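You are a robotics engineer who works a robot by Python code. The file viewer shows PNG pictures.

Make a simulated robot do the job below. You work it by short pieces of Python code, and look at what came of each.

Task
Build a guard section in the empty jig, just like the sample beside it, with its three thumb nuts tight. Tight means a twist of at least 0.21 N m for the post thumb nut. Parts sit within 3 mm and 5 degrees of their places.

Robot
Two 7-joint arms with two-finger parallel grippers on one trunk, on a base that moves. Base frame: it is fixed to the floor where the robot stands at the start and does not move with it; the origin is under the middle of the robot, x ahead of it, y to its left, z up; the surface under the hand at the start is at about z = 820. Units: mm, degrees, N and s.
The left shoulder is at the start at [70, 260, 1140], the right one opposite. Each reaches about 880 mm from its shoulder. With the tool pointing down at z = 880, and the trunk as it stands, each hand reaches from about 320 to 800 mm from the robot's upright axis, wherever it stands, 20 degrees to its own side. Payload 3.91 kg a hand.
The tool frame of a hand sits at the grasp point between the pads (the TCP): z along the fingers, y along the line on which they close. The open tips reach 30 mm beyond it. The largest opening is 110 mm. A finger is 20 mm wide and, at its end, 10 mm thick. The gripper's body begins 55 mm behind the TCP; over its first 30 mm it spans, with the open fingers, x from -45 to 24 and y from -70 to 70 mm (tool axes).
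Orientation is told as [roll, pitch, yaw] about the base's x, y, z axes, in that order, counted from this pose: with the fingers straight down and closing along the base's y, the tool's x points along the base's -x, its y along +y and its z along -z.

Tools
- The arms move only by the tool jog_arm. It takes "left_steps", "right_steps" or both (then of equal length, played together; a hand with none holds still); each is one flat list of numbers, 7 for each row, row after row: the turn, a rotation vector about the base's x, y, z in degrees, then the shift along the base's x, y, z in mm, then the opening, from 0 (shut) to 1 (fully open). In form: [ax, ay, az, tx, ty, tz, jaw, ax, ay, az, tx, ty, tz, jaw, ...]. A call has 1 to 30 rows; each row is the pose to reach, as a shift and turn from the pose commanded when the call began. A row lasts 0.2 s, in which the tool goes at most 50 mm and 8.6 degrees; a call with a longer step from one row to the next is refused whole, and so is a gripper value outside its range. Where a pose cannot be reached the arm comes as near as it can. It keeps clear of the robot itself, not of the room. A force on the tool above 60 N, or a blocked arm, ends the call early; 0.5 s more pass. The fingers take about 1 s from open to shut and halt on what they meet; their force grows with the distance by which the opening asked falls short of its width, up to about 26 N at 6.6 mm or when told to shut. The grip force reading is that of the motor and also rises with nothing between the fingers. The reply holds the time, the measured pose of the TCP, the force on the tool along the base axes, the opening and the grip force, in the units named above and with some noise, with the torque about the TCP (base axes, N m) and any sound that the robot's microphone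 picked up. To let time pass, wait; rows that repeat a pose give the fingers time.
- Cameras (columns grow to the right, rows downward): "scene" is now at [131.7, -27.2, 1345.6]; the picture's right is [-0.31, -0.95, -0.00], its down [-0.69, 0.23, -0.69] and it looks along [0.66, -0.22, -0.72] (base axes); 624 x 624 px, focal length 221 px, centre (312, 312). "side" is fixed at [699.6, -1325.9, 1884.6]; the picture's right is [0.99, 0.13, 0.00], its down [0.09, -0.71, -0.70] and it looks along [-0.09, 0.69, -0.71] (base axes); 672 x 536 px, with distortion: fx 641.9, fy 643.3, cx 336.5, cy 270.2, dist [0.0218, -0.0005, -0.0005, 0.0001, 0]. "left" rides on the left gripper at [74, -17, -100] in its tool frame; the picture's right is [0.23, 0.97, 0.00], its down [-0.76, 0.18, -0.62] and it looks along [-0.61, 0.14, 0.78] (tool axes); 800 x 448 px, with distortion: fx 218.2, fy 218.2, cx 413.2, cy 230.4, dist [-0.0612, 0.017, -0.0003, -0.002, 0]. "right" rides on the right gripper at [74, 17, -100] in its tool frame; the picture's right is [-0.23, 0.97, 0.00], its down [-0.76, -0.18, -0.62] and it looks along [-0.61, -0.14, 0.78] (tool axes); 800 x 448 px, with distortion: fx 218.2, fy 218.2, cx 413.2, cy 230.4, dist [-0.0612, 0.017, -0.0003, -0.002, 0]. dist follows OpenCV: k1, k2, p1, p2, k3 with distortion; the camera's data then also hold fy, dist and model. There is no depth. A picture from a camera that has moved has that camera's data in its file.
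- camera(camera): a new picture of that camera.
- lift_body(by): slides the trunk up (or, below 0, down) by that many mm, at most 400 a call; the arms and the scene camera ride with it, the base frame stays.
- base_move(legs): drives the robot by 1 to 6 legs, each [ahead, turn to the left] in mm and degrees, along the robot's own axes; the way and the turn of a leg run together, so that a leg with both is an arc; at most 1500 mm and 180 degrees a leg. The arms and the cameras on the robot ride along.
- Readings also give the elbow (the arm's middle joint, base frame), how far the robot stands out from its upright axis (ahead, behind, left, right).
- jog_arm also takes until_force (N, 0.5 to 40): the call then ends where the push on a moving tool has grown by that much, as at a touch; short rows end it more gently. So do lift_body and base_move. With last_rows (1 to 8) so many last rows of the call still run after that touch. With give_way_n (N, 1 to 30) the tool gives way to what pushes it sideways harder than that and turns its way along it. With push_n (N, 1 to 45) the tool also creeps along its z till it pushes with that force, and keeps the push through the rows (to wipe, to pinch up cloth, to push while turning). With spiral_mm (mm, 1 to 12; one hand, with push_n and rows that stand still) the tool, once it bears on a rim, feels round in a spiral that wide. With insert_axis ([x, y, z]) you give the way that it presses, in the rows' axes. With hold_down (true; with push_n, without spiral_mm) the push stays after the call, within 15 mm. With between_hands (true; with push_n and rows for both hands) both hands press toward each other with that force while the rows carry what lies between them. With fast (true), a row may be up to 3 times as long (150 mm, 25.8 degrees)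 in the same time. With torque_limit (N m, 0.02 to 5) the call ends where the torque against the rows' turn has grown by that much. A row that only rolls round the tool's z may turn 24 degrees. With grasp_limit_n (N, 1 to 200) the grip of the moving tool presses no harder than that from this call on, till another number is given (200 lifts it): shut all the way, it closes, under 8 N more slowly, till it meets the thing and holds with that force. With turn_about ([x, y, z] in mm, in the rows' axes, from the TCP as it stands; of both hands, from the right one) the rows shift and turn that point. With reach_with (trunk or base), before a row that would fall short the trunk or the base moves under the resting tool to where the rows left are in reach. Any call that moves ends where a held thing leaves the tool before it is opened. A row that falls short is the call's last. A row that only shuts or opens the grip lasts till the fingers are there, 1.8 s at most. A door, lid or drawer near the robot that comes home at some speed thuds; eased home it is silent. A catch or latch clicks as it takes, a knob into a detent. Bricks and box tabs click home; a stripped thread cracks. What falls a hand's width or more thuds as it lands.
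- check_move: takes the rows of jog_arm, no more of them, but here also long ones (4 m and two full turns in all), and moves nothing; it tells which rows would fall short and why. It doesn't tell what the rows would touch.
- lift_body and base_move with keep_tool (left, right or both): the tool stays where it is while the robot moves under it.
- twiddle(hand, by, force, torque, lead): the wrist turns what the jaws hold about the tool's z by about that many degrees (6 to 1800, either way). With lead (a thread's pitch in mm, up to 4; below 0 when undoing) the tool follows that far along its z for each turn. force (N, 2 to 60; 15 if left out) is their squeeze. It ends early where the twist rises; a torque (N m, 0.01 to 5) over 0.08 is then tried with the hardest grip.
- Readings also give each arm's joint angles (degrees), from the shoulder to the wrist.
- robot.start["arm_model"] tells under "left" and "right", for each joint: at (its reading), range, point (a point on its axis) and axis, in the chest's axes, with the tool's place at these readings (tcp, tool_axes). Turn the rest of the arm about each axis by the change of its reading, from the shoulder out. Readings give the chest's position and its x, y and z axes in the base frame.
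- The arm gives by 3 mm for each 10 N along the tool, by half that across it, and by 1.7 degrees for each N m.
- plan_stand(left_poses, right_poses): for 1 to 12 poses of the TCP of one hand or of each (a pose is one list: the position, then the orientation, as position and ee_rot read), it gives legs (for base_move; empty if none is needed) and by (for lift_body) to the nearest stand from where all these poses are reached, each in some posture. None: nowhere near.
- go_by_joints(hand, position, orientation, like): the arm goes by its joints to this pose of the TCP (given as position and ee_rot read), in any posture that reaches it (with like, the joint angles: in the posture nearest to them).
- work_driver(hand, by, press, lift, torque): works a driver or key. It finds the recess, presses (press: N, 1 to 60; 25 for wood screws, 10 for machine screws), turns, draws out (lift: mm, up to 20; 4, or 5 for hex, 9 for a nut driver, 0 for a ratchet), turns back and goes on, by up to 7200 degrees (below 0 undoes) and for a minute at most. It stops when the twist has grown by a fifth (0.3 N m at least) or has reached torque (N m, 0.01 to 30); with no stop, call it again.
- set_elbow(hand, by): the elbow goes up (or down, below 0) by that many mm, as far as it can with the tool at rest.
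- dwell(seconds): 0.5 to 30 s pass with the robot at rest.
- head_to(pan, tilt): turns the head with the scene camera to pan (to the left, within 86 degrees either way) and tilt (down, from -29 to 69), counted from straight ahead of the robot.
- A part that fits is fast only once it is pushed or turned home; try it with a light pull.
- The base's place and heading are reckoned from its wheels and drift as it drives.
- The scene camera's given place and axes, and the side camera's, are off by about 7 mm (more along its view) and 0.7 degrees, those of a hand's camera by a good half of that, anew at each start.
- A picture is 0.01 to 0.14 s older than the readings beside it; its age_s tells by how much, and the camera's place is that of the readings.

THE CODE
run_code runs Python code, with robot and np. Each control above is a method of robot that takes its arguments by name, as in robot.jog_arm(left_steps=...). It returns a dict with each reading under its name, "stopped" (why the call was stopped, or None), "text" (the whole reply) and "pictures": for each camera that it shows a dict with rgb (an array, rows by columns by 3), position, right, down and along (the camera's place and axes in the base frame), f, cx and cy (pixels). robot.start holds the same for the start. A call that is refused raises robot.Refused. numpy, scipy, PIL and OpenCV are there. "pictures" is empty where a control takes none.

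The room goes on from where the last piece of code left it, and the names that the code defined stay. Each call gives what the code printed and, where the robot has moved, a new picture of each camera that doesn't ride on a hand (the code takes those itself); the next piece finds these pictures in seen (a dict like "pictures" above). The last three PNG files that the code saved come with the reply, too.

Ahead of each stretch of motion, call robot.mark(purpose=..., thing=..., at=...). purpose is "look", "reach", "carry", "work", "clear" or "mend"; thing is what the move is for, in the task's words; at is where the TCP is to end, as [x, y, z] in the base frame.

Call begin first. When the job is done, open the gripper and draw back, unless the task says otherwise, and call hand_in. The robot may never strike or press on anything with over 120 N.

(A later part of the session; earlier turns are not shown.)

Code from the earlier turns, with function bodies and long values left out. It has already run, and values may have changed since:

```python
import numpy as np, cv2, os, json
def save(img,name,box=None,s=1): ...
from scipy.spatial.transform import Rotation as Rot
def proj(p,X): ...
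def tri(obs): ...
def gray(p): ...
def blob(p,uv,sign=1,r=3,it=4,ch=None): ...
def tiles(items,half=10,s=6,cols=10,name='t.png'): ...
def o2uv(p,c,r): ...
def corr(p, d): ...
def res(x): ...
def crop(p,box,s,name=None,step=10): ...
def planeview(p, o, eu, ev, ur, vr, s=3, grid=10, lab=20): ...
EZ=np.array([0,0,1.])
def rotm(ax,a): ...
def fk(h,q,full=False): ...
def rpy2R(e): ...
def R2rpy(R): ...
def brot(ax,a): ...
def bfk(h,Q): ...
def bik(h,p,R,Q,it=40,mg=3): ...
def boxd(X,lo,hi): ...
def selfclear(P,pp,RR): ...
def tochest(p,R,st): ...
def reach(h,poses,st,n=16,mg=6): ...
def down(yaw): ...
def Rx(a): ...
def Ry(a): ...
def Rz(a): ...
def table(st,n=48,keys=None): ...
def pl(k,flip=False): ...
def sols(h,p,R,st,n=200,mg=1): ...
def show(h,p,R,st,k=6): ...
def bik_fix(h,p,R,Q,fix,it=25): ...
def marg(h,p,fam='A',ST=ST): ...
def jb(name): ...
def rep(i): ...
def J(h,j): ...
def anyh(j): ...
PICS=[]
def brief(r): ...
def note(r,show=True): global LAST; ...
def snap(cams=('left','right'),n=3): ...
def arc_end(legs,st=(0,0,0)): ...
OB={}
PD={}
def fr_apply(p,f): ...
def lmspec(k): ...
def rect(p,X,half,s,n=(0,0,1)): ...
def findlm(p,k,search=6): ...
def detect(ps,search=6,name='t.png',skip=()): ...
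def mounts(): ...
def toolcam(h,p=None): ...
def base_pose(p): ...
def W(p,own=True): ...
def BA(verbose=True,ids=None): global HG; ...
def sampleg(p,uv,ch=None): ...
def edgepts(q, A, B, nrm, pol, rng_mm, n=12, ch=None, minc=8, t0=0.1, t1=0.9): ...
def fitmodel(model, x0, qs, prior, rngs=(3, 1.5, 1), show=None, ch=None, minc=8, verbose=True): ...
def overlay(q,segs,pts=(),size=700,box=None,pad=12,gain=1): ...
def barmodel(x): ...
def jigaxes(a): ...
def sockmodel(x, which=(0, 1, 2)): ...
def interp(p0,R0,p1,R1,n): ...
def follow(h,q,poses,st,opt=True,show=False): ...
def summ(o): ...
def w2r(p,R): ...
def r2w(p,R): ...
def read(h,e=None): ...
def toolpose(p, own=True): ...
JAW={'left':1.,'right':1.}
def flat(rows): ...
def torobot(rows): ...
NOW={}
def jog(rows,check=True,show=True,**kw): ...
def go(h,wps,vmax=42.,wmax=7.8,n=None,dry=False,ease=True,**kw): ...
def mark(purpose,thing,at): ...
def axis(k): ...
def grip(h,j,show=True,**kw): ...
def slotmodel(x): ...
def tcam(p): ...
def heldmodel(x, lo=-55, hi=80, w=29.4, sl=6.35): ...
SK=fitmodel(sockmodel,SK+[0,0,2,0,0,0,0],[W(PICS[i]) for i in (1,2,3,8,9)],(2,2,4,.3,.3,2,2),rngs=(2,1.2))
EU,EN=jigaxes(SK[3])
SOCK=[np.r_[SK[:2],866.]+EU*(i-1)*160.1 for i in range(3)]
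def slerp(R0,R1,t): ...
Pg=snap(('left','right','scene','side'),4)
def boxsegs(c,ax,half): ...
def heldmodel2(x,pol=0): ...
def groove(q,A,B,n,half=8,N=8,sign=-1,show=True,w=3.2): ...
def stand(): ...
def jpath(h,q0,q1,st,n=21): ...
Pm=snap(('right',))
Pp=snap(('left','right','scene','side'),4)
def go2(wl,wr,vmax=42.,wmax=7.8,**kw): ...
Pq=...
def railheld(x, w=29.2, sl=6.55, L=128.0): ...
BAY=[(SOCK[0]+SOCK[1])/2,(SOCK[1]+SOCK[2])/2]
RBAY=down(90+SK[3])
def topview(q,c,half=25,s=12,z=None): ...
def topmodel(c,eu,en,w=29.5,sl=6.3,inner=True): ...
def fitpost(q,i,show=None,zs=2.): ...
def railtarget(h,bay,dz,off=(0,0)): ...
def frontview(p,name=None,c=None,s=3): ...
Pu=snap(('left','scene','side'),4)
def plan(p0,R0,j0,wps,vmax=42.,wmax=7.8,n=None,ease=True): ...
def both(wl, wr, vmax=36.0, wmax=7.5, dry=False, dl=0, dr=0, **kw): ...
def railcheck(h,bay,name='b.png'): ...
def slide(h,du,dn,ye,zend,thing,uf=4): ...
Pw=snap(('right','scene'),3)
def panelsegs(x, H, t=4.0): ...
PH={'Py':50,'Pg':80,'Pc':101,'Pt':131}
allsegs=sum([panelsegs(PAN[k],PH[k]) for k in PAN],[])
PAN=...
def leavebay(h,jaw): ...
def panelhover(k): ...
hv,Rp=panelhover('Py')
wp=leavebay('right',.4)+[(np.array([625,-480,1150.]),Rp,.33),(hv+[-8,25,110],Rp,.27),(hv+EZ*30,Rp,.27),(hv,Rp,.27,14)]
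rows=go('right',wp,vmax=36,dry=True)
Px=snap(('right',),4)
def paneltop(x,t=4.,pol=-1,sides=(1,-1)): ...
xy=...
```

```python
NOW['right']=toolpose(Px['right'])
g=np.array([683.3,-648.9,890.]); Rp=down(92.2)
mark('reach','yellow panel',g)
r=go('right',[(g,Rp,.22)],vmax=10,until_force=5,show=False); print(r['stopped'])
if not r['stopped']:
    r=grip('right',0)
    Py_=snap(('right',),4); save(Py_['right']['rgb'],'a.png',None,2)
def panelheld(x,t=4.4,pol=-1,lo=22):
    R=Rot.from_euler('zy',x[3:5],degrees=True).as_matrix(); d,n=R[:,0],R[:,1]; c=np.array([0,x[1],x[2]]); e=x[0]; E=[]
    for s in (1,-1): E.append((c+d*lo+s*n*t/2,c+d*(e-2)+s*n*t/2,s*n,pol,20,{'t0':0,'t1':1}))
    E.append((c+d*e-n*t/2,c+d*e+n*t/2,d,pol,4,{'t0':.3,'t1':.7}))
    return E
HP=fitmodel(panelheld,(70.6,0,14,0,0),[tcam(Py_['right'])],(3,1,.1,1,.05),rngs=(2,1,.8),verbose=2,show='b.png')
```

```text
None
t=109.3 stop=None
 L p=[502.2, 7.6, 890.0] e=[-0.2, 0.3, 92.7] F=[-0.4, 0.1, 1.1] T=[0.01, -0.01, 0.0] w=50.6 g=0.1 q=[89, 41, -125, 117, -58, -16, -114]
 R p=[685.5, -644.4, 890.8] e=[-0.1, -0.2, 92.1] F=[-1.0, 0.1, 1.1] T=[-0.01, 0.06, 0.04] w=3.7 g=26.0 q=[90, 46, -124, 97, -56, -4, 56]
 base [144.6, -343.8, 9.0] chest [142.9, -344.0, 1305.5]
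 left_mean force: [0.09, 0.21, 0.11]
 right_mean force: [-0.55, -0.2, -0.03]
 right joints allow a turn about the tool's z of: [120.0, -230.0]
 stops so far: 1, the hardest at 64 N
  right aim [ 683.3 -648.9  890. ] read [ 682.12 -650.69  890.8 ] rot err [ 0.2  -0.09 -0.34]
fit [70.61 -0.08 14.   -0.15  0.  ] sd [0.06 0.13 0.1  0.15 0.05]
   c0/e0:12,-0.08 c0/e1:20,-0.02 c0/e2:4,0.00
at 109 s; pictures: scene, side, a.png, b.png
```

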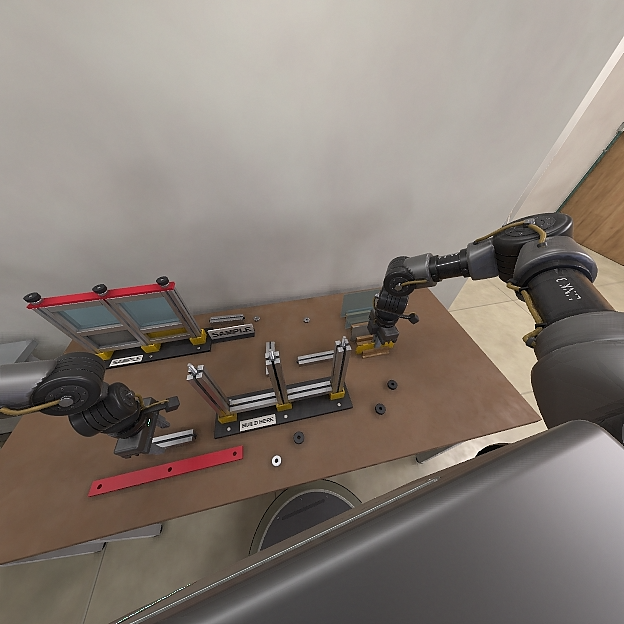

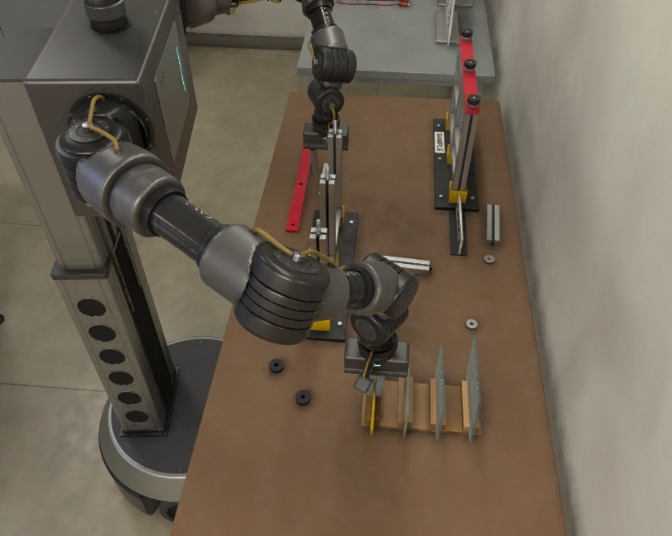

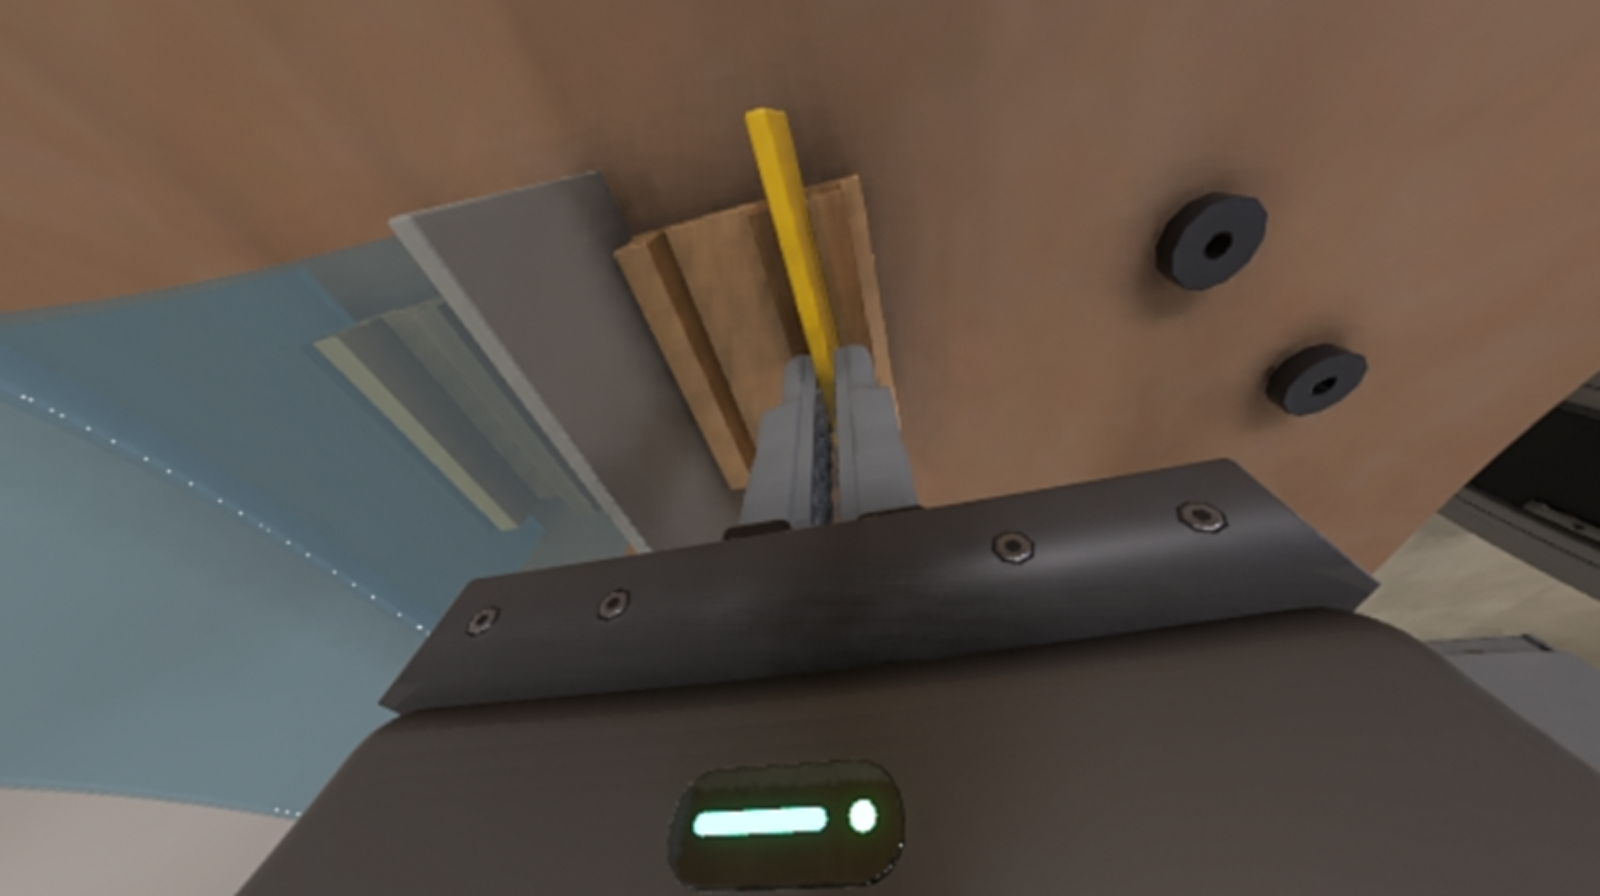

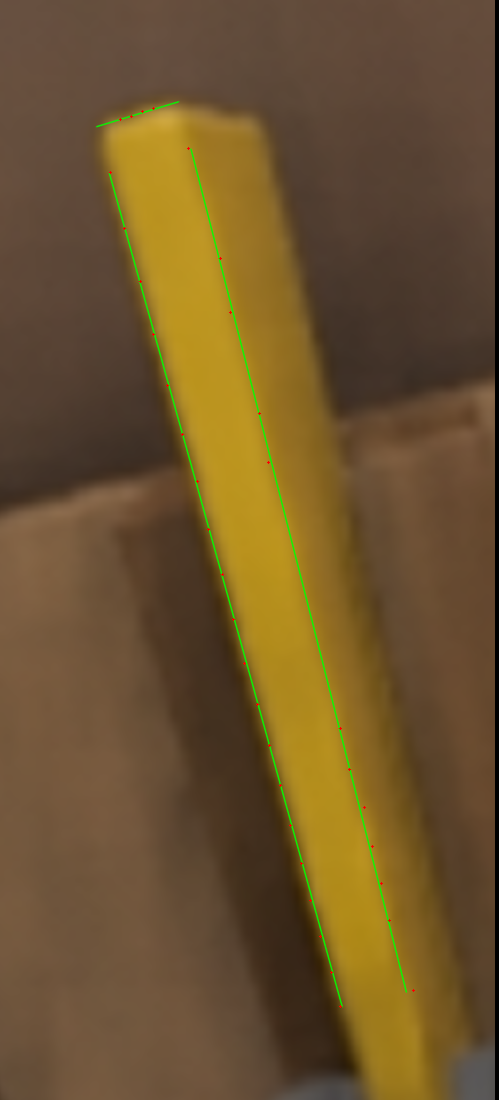

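```python
def paneltarget(hp,H,bay,dz,off=(0.2,0.)):
    R=RBAY@Rz(-hp[3]); m=np.array([hp[0]-70.65,hp[1],hp[2]+H]); return BAY[bay]+EU*off[0]+EN*off[1]+EZ*dz-R@m,R
def panelcheck(h,bay,hp,H,name='b.png',refit=True,**kw):
    P_=snap((h,),4)[h]
    detect([P_],search=4,name=None); BA(0); print(list(OB[P_['id']]),PD.get(P_['id']))
    q=W(P_); p,R=toolpose(P_); sgn=1 if R[:,0]@EU>0 else -1; i=bay+1 if sgn>0 else bay
    xp=fitpost(q,i,None,zs=.6)
    if refit: hp=fitmodel(lambda x:panelheld(x,**kw),hp,[tcam(P_)],(3,1,.05,1,.05),rngs=(1.5,1,.8))
    Rh=R@Rot.from_euler('zy',hp[3:5],degrees=True).as_matrix()
    top=p+R@np.array([0,hp[1],hp[2]])+Rh[:,0]*(hp[0]-70.65); ctr=top+Rh[:,2]*H
    e=ctr+Rh[:,0]*70; yawerr=np.degrees(np.arctan2(Rh[:,0]@EN*sgn,Rh[:,0]@EU*sgn)); pitch=np.degrees(np.arcsin(Rh[2,0]*sgn))
    du=(ctr-BAY[bay])@EU-xp[0]; dn=(e-BAY[bay])@EN-xp[1]
    print('panel foot against the near post: EU %.2f EN %.2f, yaw %.2f pitch %.2f lean %.2f, clear above %.1f'%(du,dn,yawerr,pitch,np.degrees(-Rh[:,2]@EN),e[2]-xp[2]))
    eu,en=jigaxes(SK[3]+xp[3]); pc=SOCK[i]*[1,1,0]+EU*xp[0]+EN*xp[1]+EZ*xp[2]
    segs=[(e_[0],e_[1]) for e_ in topmodel(pc,eu,en)]; u=proj(q,pc-EU*sgn*8); box=(int(u[0]-50),max(0,int(u[1]-40)),int(u[0]+50),max(0,int(u[1]-40))+90)
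    save(overlay(q,segs+boxsegs((top+ctr)/2,Rh.T,(70.65,2,H/2)),size=1000,box=box),name)
    NOW[h]=(p,R); return P_,hp,du,dn,yawerr
p0,R0=NOW['right']; p1,R1=paneltarget(HP,50,1,5)
wp=[(p0+EZ*28,R0,0,12),(p0+[-8,15,150],R0,0),(np.array([625,-540,1185.]),R1,0),(p1+[8,-20,46],R1,0),(p1+EZ*28,R1,0,20),(p1,R1,0,9)]
rows=go('right',wp,vmax=36,dry=True)
for rw in rows: print((p0+rw[3:6]).round(),end=' ')
mark('carry','yellow panel',p1)
r=go('right',wp,vmax=36)
Pz,HP,du,dn,ye=panelcheck('right',1,HP,50); save(Pz['rgb'],'a.png',None,2)
```

```text
22 rows every row is in reach
[ 683. -649.  899.] [ 683. -649.  911.] [ 683. -649.  924.] [ 683. -648.  947.] [ 681. -644.  979.] [ 678. -639. 1014.] [ 674. -632. 1048.] [ 668. -621. 1081.] [ 661. -607. 1112.] [ 651. -590. 1141.] [ 640. -569. 1166.] [ 626. -543. 1184.] [ 610. -512. 1191.] [ 594. -482. 1196.] [ 578. -451. 1199.] [ 566. -425. 1200.] [ 558. -406. 1198.] [ 553. -395. 1187.] [ 553. -394. 1177.] [ 553. -394. 1169.] [ 553. -394. 1160.] [ 553. -394. 1155.] t=114.1 stop=None
 L p=[502.5, 7.7, 889.8] e=[-0.1, 0.3, 92.7] F=[-0.6, 0.5, -0.1] T=[-0.01, -0.01, -0.02] w=50.6 g=0.1 q=[89, 41, -125, 117, -57, -16, -115]
 R p=[556.8, -389.5, 1153.5] e=[-0.1, -0.1, 92.1] F=[0.0, -0.2, -0.2] T=[-0.02, 0.02, 0.03] w=3.7 g=26.4 q=[122, 16, -108, 127, -65, 20, 117]
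 base [144.6, -343.8, 9.0] chest [142.6, -344.3, 1307.3]
 right joints allow a turn about the tool's z of: [50.0, -290.0]
 stops so far: 1, the hardest at 64 N
  right aim [ 552.83 -393.91 1154.6 ] read [ 554.5  -395.25 1153.5 ] rot err [ 0.1  -0.1  -0.23]
['h3', 'j1n', 'j2n', 'j3n', 'n1', 's3', 'w1', 'w2', 'w3'] [-0.02  0.1  -0.03  0.35  0.87 -0.14]
fit [  -0.31   -0.27 1084.72    0.87] sd [0.07 0.08 0.5  0.24]
fit [71.86 -0.1  14.    0.02 -0.  ] sd [0.09 0.12 0.05 0.15 0.05]
panel foot against the near post: EU 1.84 EN 1.16, yaw -0.29 pitch -0.15 lean -0.13, clear above 5.7
at 114 s; pictures: scene, side, b.png, a.png
```

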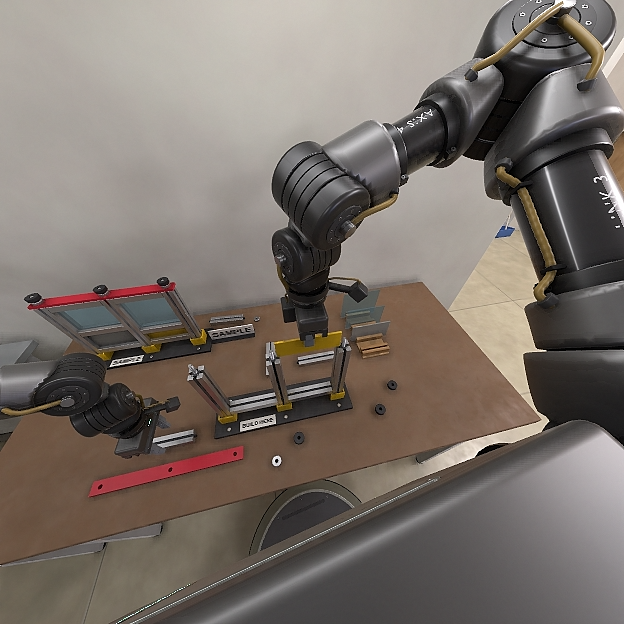

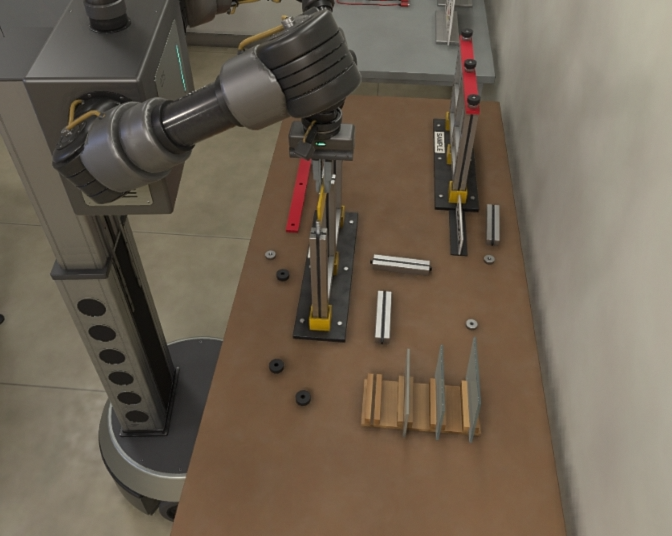

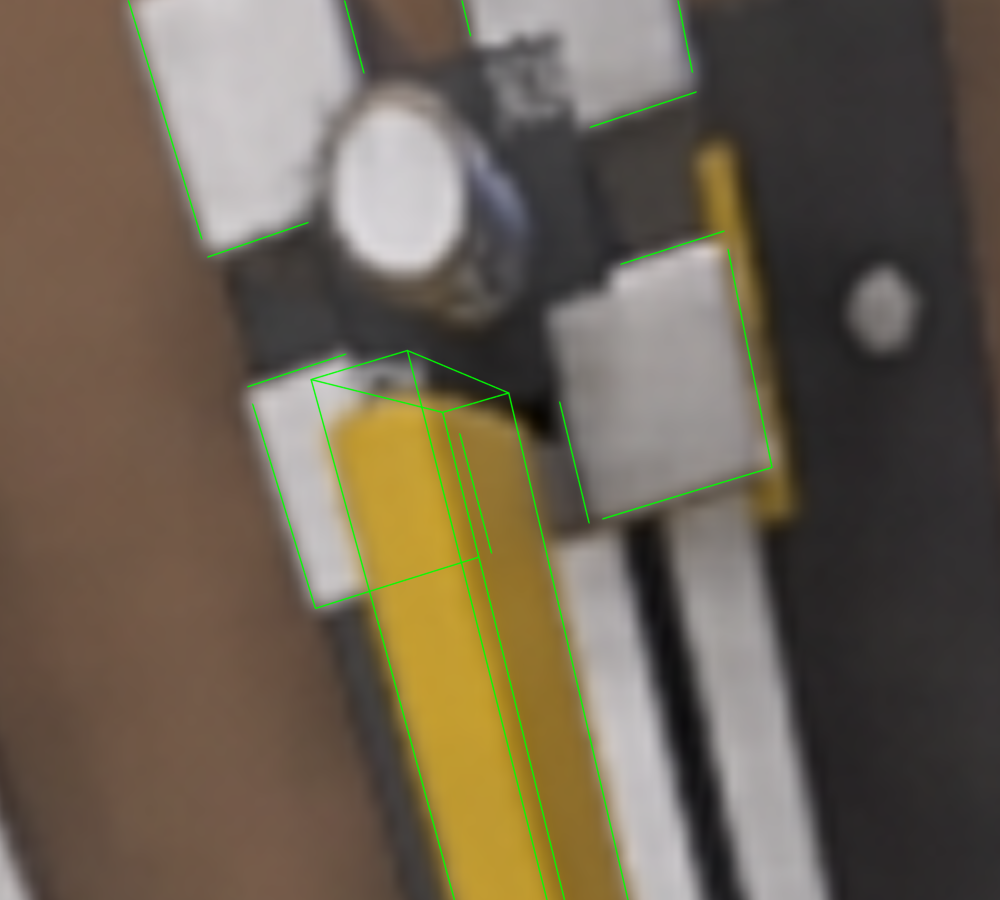

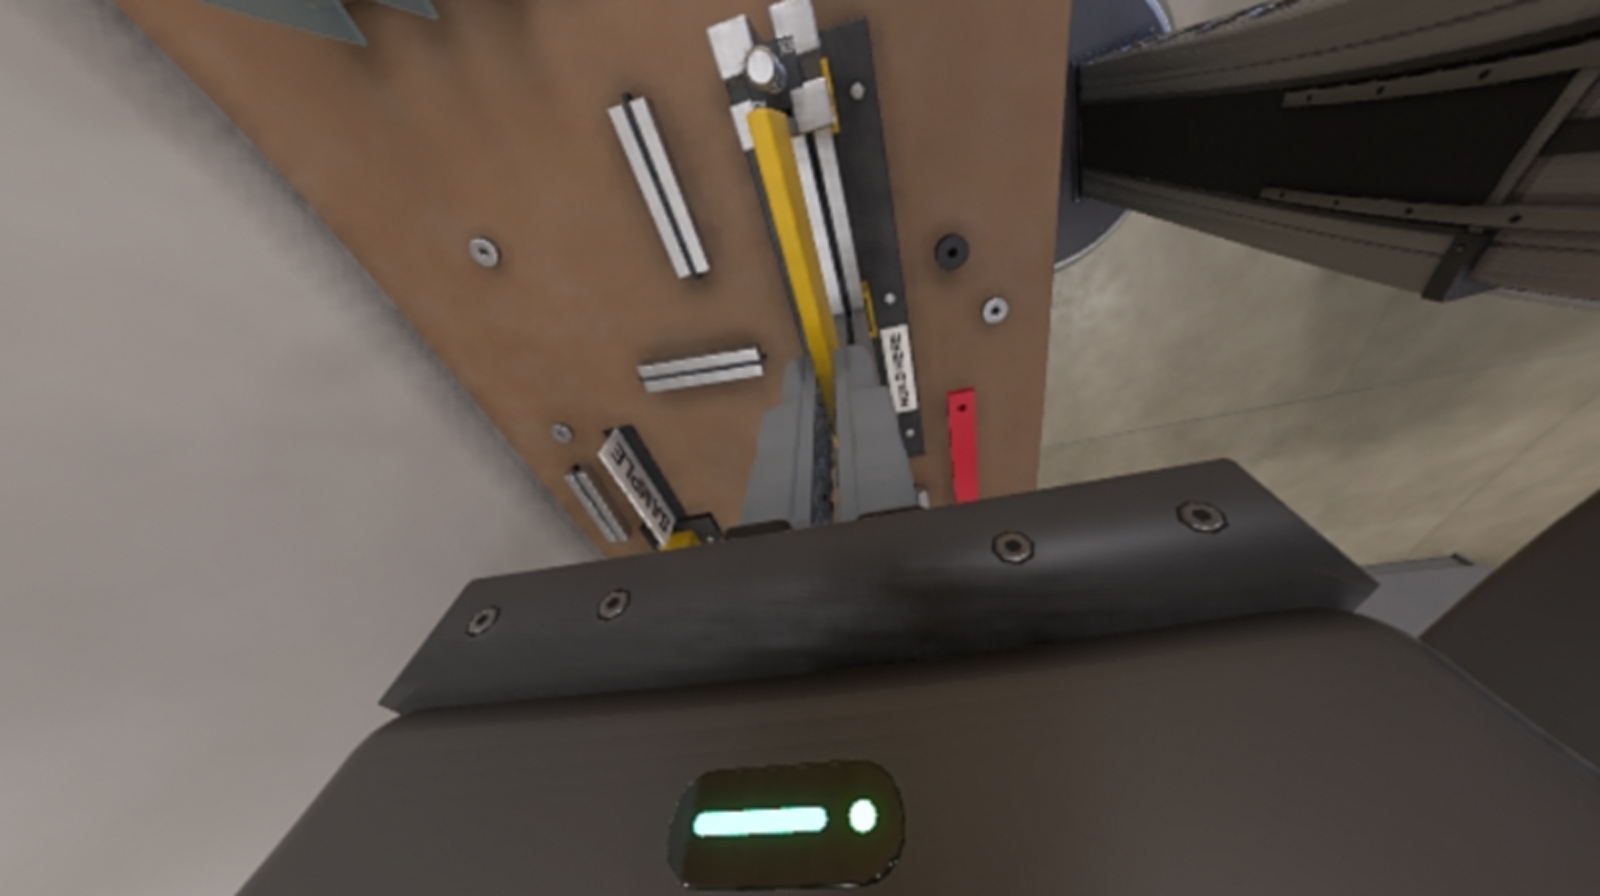

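```python
HP[0]=70.5
r=slide('right',.4,1.1,-.29,1031.,'yellow panel',uf=3)
Pa1=snap(('right','scene'),3); save(Pa1['right']['rgb'],'a.png',None,2)
```

```text
t=119.5 stop=None
 L p=[502.4, 7.6, 889.9] e=[-0.1, 0.3, 92.7] F=[0.2, -0.1, -0.9] T=[-0.03, 0.01, -0.01] w=50.6 g=0.0 q=[89, 41, -125, 117, -57, -16, -114]
 R p=[553.9, -388.9, 1031.4] e=[-0.3, -0.2, 92.6] F=[0.4, -0.2, -1.3] T=[0.02, -0.02, 0.0] w=3.7 g=25.8 q=[107, 13, -116, 126, -63, 1, 116]
 base [144.6, -343.8, 9.0] chest [142.4, -344.3, 1306.9]
 right joints allow a turn about the tool's z of: [50.0, -290.0]
 stops so far: 1, the hardest at 64 N
  right aim [ 552.81 -393.75 1031.  ] read [ 551.61 -394.57 1031.4 ] rot err [ 0.06 -0.17  0.1 ]
at 119 s; pictures: scene, side, a.png
```

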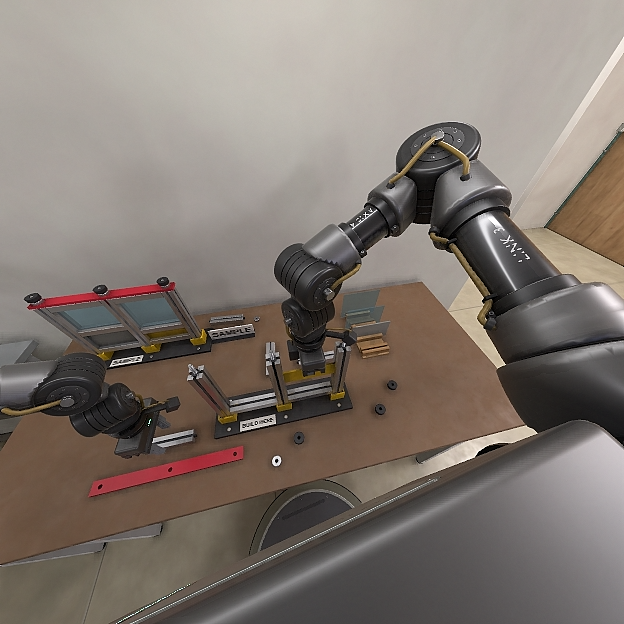

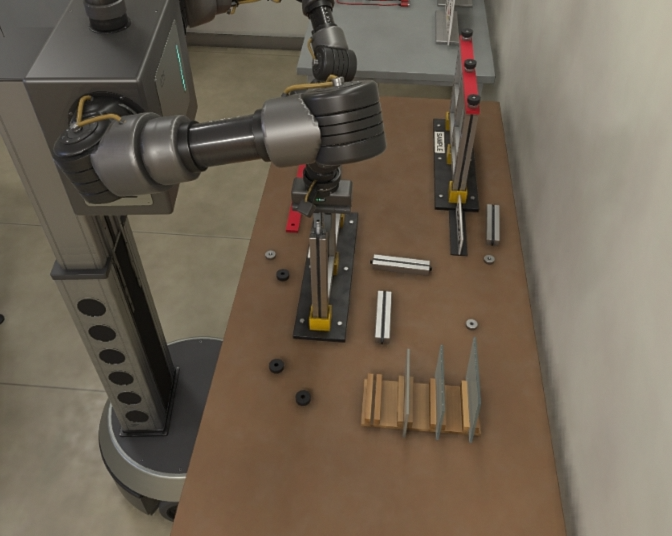

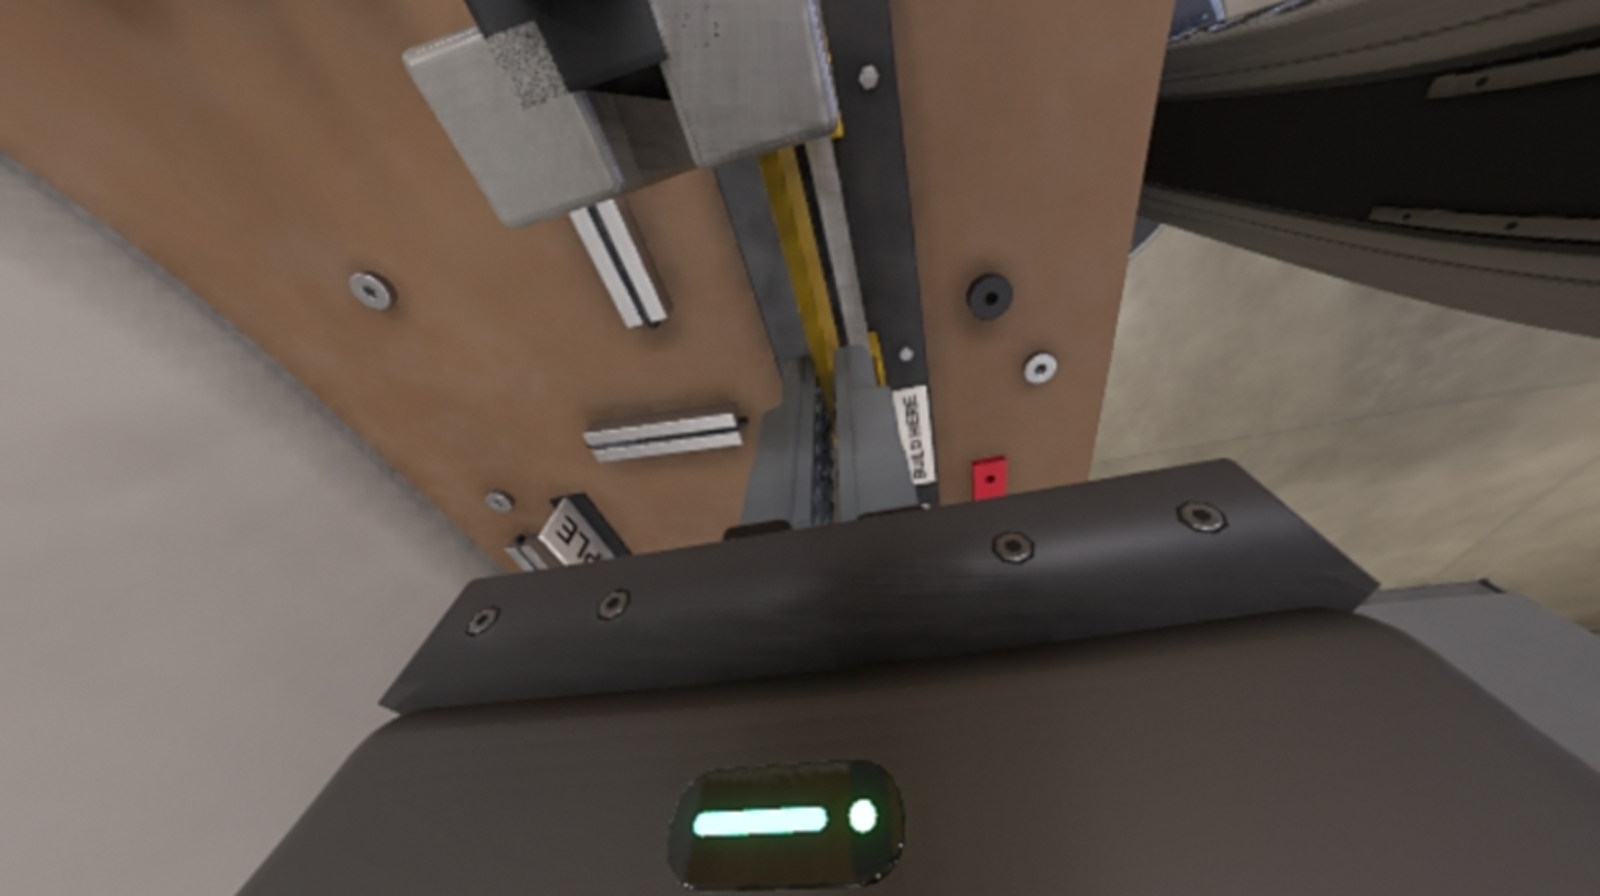

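```python
mark('clear','yellow panel',NOW['right'][0]); r=grip('right',.24)
Pa2=snap(('right','scene','side'),4); save(Pa2['right']['rgb'],'a.png',None,2)
detect([Pa2['right'],Pa2['scene']],search=4,name=None); BA(0)
def midview(p,c=None,s=3,off=-2,ur=(-200,200),vr=(820,1140)):
    c=SOCK[1]*[1,1,0] if c is None else c
    return planeview(W(p),c+EN*off,EU,EZ,ur,vr,s,grid=10,lab=20)
save(midview(Pa2['scene'],ur=(-20,180),vr=(850,1000),s=6),'b.png')
xy=fitmodel(paneltop,(*BAY[1][:2],930,SK[3],141.3),[W(Pa2['right']),W(Pa2['scene'])],(2,.01,6,.5,.01),rngs=(2.5,1.5,1),show='c.png',verbose=2,ch=(0.5,0.5,-1.0))
```

```text
t=120.0 stop=None
 L p=[502.3, 7.7, 889.9] e=[-0.2, 0.3, 92.7] F=[-0.5, 0.0, -0.2] T=[0.0, 0.0, -0.01] w=50.6 g=0.1 q=[89, 41, -125, 117, -57, -16, -114]
 R p=[554.0, -388.8, 1031.2] e=[-0.2, -0.2, 92.7] F=[0.1, -0.1, 0.1] T=[0.01, -0.01, 0.03] w=26.8 g=0.0 q=[107, 13, -116, 125, -63, 1, 116]
 base [144.6, -343.8, 9.0] chest [142.3, -344.3, 1306.9]
 left_mean force: [-0.21, 0.16, 0.24]
 right_mean force: [0.25, 0.08, -0.12]
 right joints allow a turn about the tool's z of: [50.0, -290.0]
 stops so far: 1, the hardest at 64 N
  right aim [ 552.81 -393.75 1031.  ] read [ 551.71 -394.47 1031.2 ] rot err [ 0.05 -0.07  0.2 ]
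Traceback (most recent call last):
  File "code72", line 9, in <module>
    xy=fitmodel(paneltop,(*BAY[1][:2],930,SK[3],141.3),[W(Pa2['right']),W(Pa2['scene'])],(2,.01,6,.5,.01),rngs=(2.5,1.5,1),show='c.png',verbose=2,ch=(0.5,0.5,-1.0))
  File "code27", line 42, in fitmodel
    pts=edgepts(q,e[0],e[1],e[2],e[3],rg,e[4],o.get('ch',ch),o.get('minc',minc),o.get('t0',.1),o.get('t1',.9))
  File "code27", line 24, in edgepts
    g=sampleg(q,uv,ch).mean(0); d=(g[8:]-g[:-8]); aa=a[4:-4]
      ~~~~~~~^^^^^^^^^
  File "code27", line 7, in sampleg
    key='g%s'%ch
        ~~~~~^~~
TypeError: not all arguments converted during string formatting
at 120 s; pictures: scene, side, a.png, b.png
```

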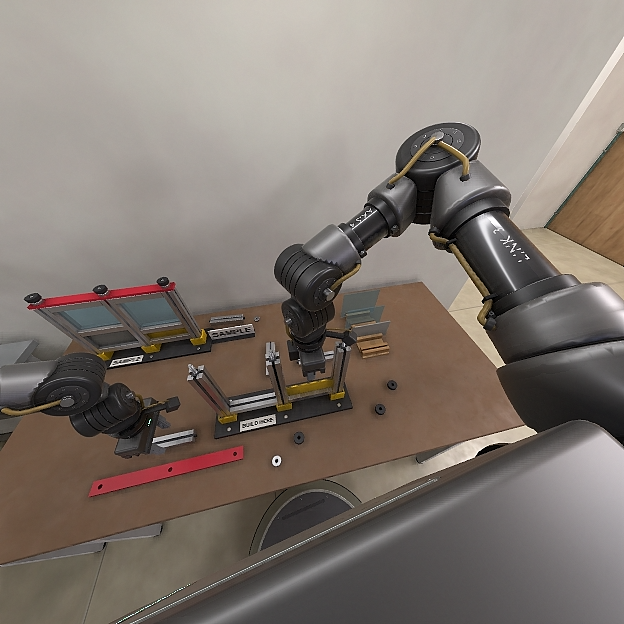

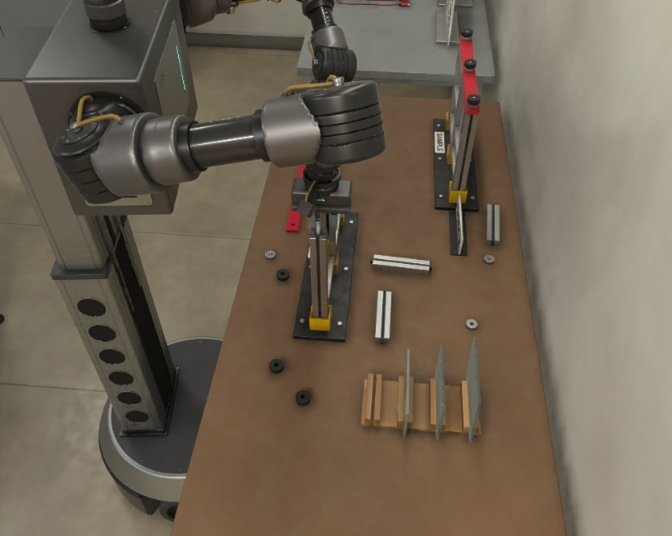

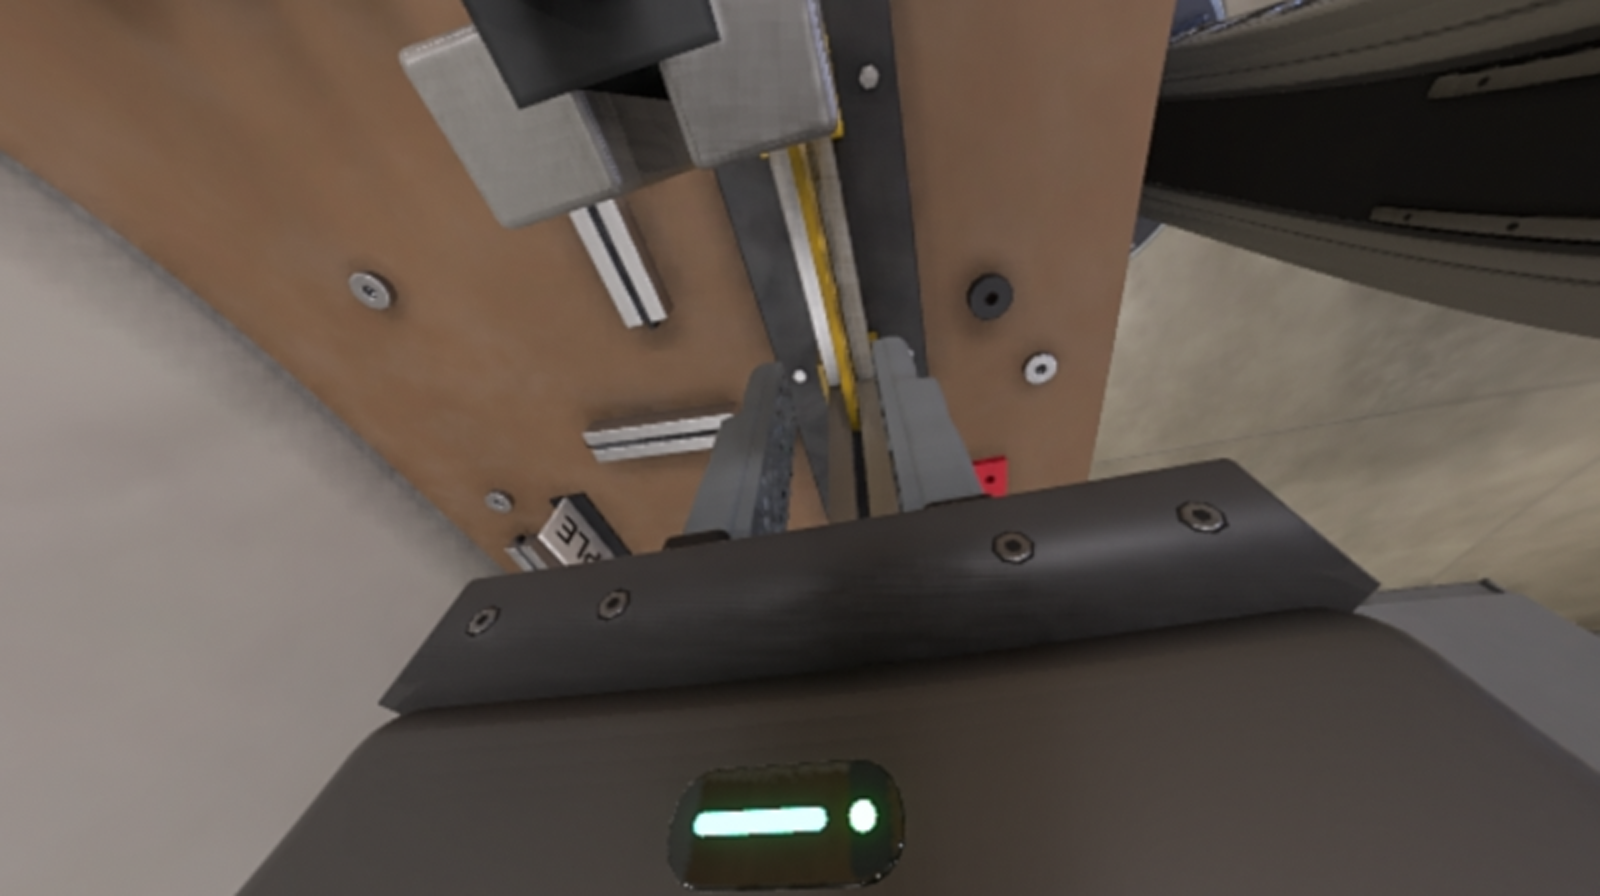

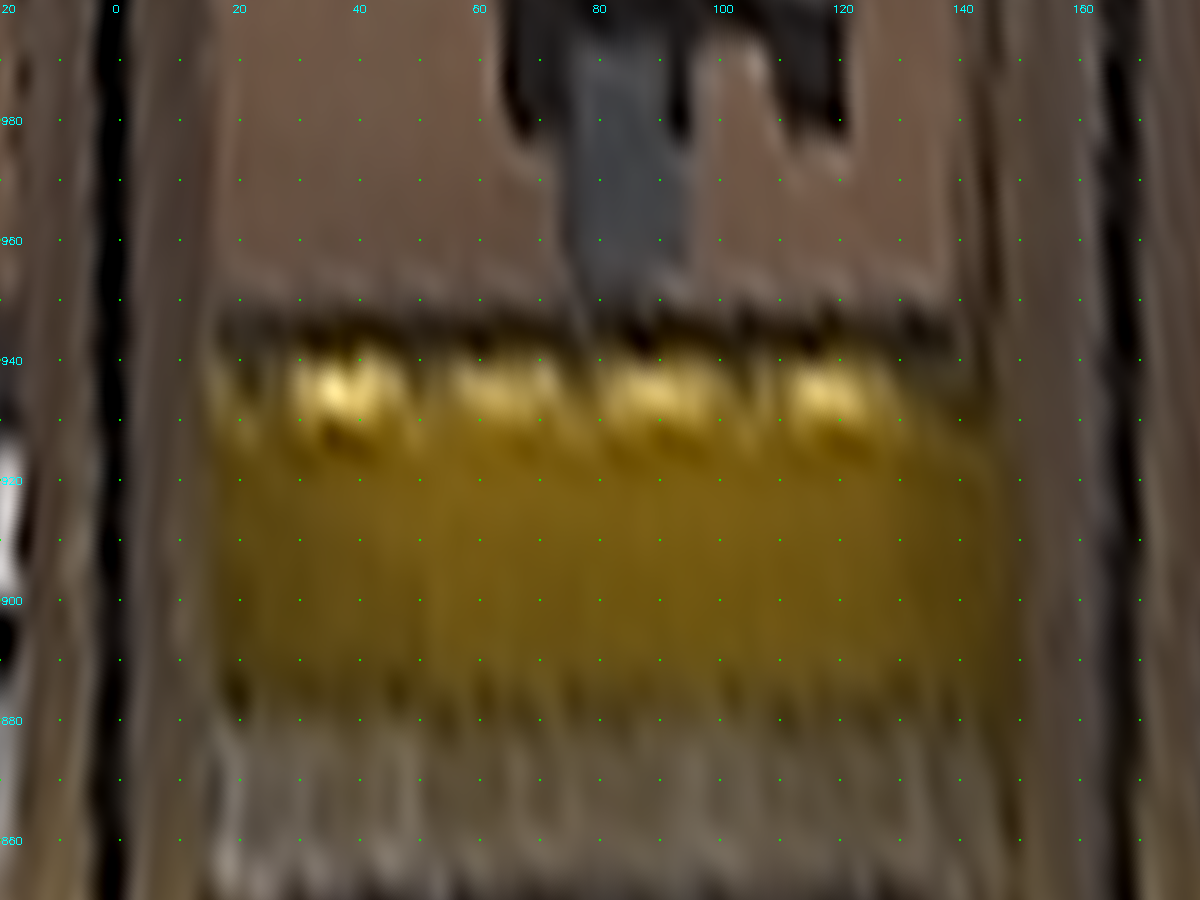

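```python
def sampleg(p,uv,ch=None):
    key='g'+str(ch)
    if key not in p:
        im=p['rgb'].astype(np.float32)
        p[key]=im.mean(2) if ch is None else im@np.array(ch,np.float32)
    uv=np.asarray(uv,np.float32); sh=uv.shape[:-1]; uv=uv.reshape(-1,uv.shape[-2],2)
    return cv2.remap(p[key],uv[...,0],uv[...,1],cv2.INTER_CUBIC,borderMode=cv2.BORDER_REPLICATE).reshape(sh)
q=W(Pa2['right'])
a=planeview(q,BAY[1]*[1,1,0]-EU*70.65,EN,EZ,(-25,25),(860,980),7,grid=5,lab=10)
b=planeview(q,BAY[1]*[1,1,0]-EU*64.3,EN,EZ,(-25,25),(860,980),7,grid=5,lab=10)
save(np.clip(np.hstack([a,b])*1.3,0,255).astype(np.uint8),'a.png')
```

```text
at 120 s; pictures: a.png
```

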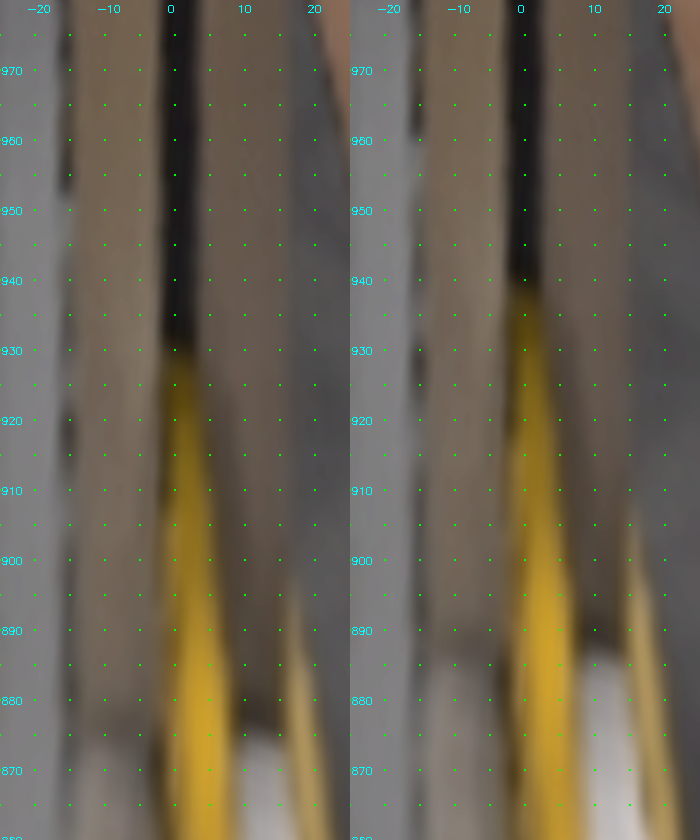

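```python
NOW['right']=toolpose(Pa2['right'])
PAN['Pg'][1]=-646.7
hv,Rp=panelhover('Pg')
wp=leavebay('right',.24)+[(np.array([640,-470,1150.]),Rp,.25),(hv+[-15,25,100],Rp,.27),(hv+EZ*30,Rp,.27),(hv,Rp,.27,14)]
mark('reach','grey panel',hv-EZ*30)
r=go('right',wp,vmax=36)
Pa3=snap(('right',),4); save(Pa3['right']['rgb'],'a.png',None,2)
detect([Pa3['right']],search=4,name=None); BA(0); print(list(OB[Pa3['right']['id']]))
xg=fitmodel(lambda x:paneltop(x,4.3),(*PAN['Pg'][:4],141.3),[W(Pa3['right']),W(Px['right']),W(Py_['right'])],(3,3,3,1,3),rngs=(2.5,1.2,.8),show='b.png',verbose=2)
xg1=fitmodel(lambda x:paneltop(x,4.3),xg,[W(Pa3['right'])],(3,3,.01,1,3),rngs=(1.5,1,.8),verbose=2)
```

```text
t=124.7 stop=None
 L p=[502.5, 7.6, 889.9] e=[-0.2, 0.3, 92.7] F=[-0.3, -0.1, -0.7] T=[0.02, -0.01, 0.01] w=50.6 g=0.1 q=[89, 40, -126, 117, -56, -16, -114]
 R p=[747.1, -641.7, 949.9] e=[0.0, 0.3, 92.4] F=[0.4, 0.2, -0.1] T=[0.02, -0.01, -0.02] w=29.9 g=0.1 q=[97, 41, -125, 87, -60, 7, 52]
 base [144.6, -343.8, 9.0] chest [142.5, -344.3, 1307.8]
 right joints allow a turn about the tool's z of: [130.0, -230.0]
 stops so far: 1, the hardest at 64 N
  right aim [ 743.5 -646.7  950. ] read [ 743.81 -648.1   949.9 ] rot err [-0.3  -0.01 -0.03]
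['n2', 'n3']
fit [ 743.6  -645.92  904.07    2.14  143.16] sd [0.07 0.13 0.1  0.08 0.26]
   c0/e0:24,0.10 c0/e1:8,0.18 c0/e2:3,-0.00 c0/e3:3,-0.02 c1/e0:15,-0.76 c1/e1:18,0.42 c1/e2:3,0.54 c2/e0:16,0.03 c2/e1:16,-0.43 c2/e2:3,-0.48
fit [ 743.52 -645.91  904.07    2.22  143.17] sd [0.06 0.12 0.01 0.1  0.24]
   c0/e0:24,0.04 c0/e1:8,0.33 c0/e2:3,-0.01 c0/e3:3,-0.00
at 125 s; pictures: scene, side, a.png, b.png
```

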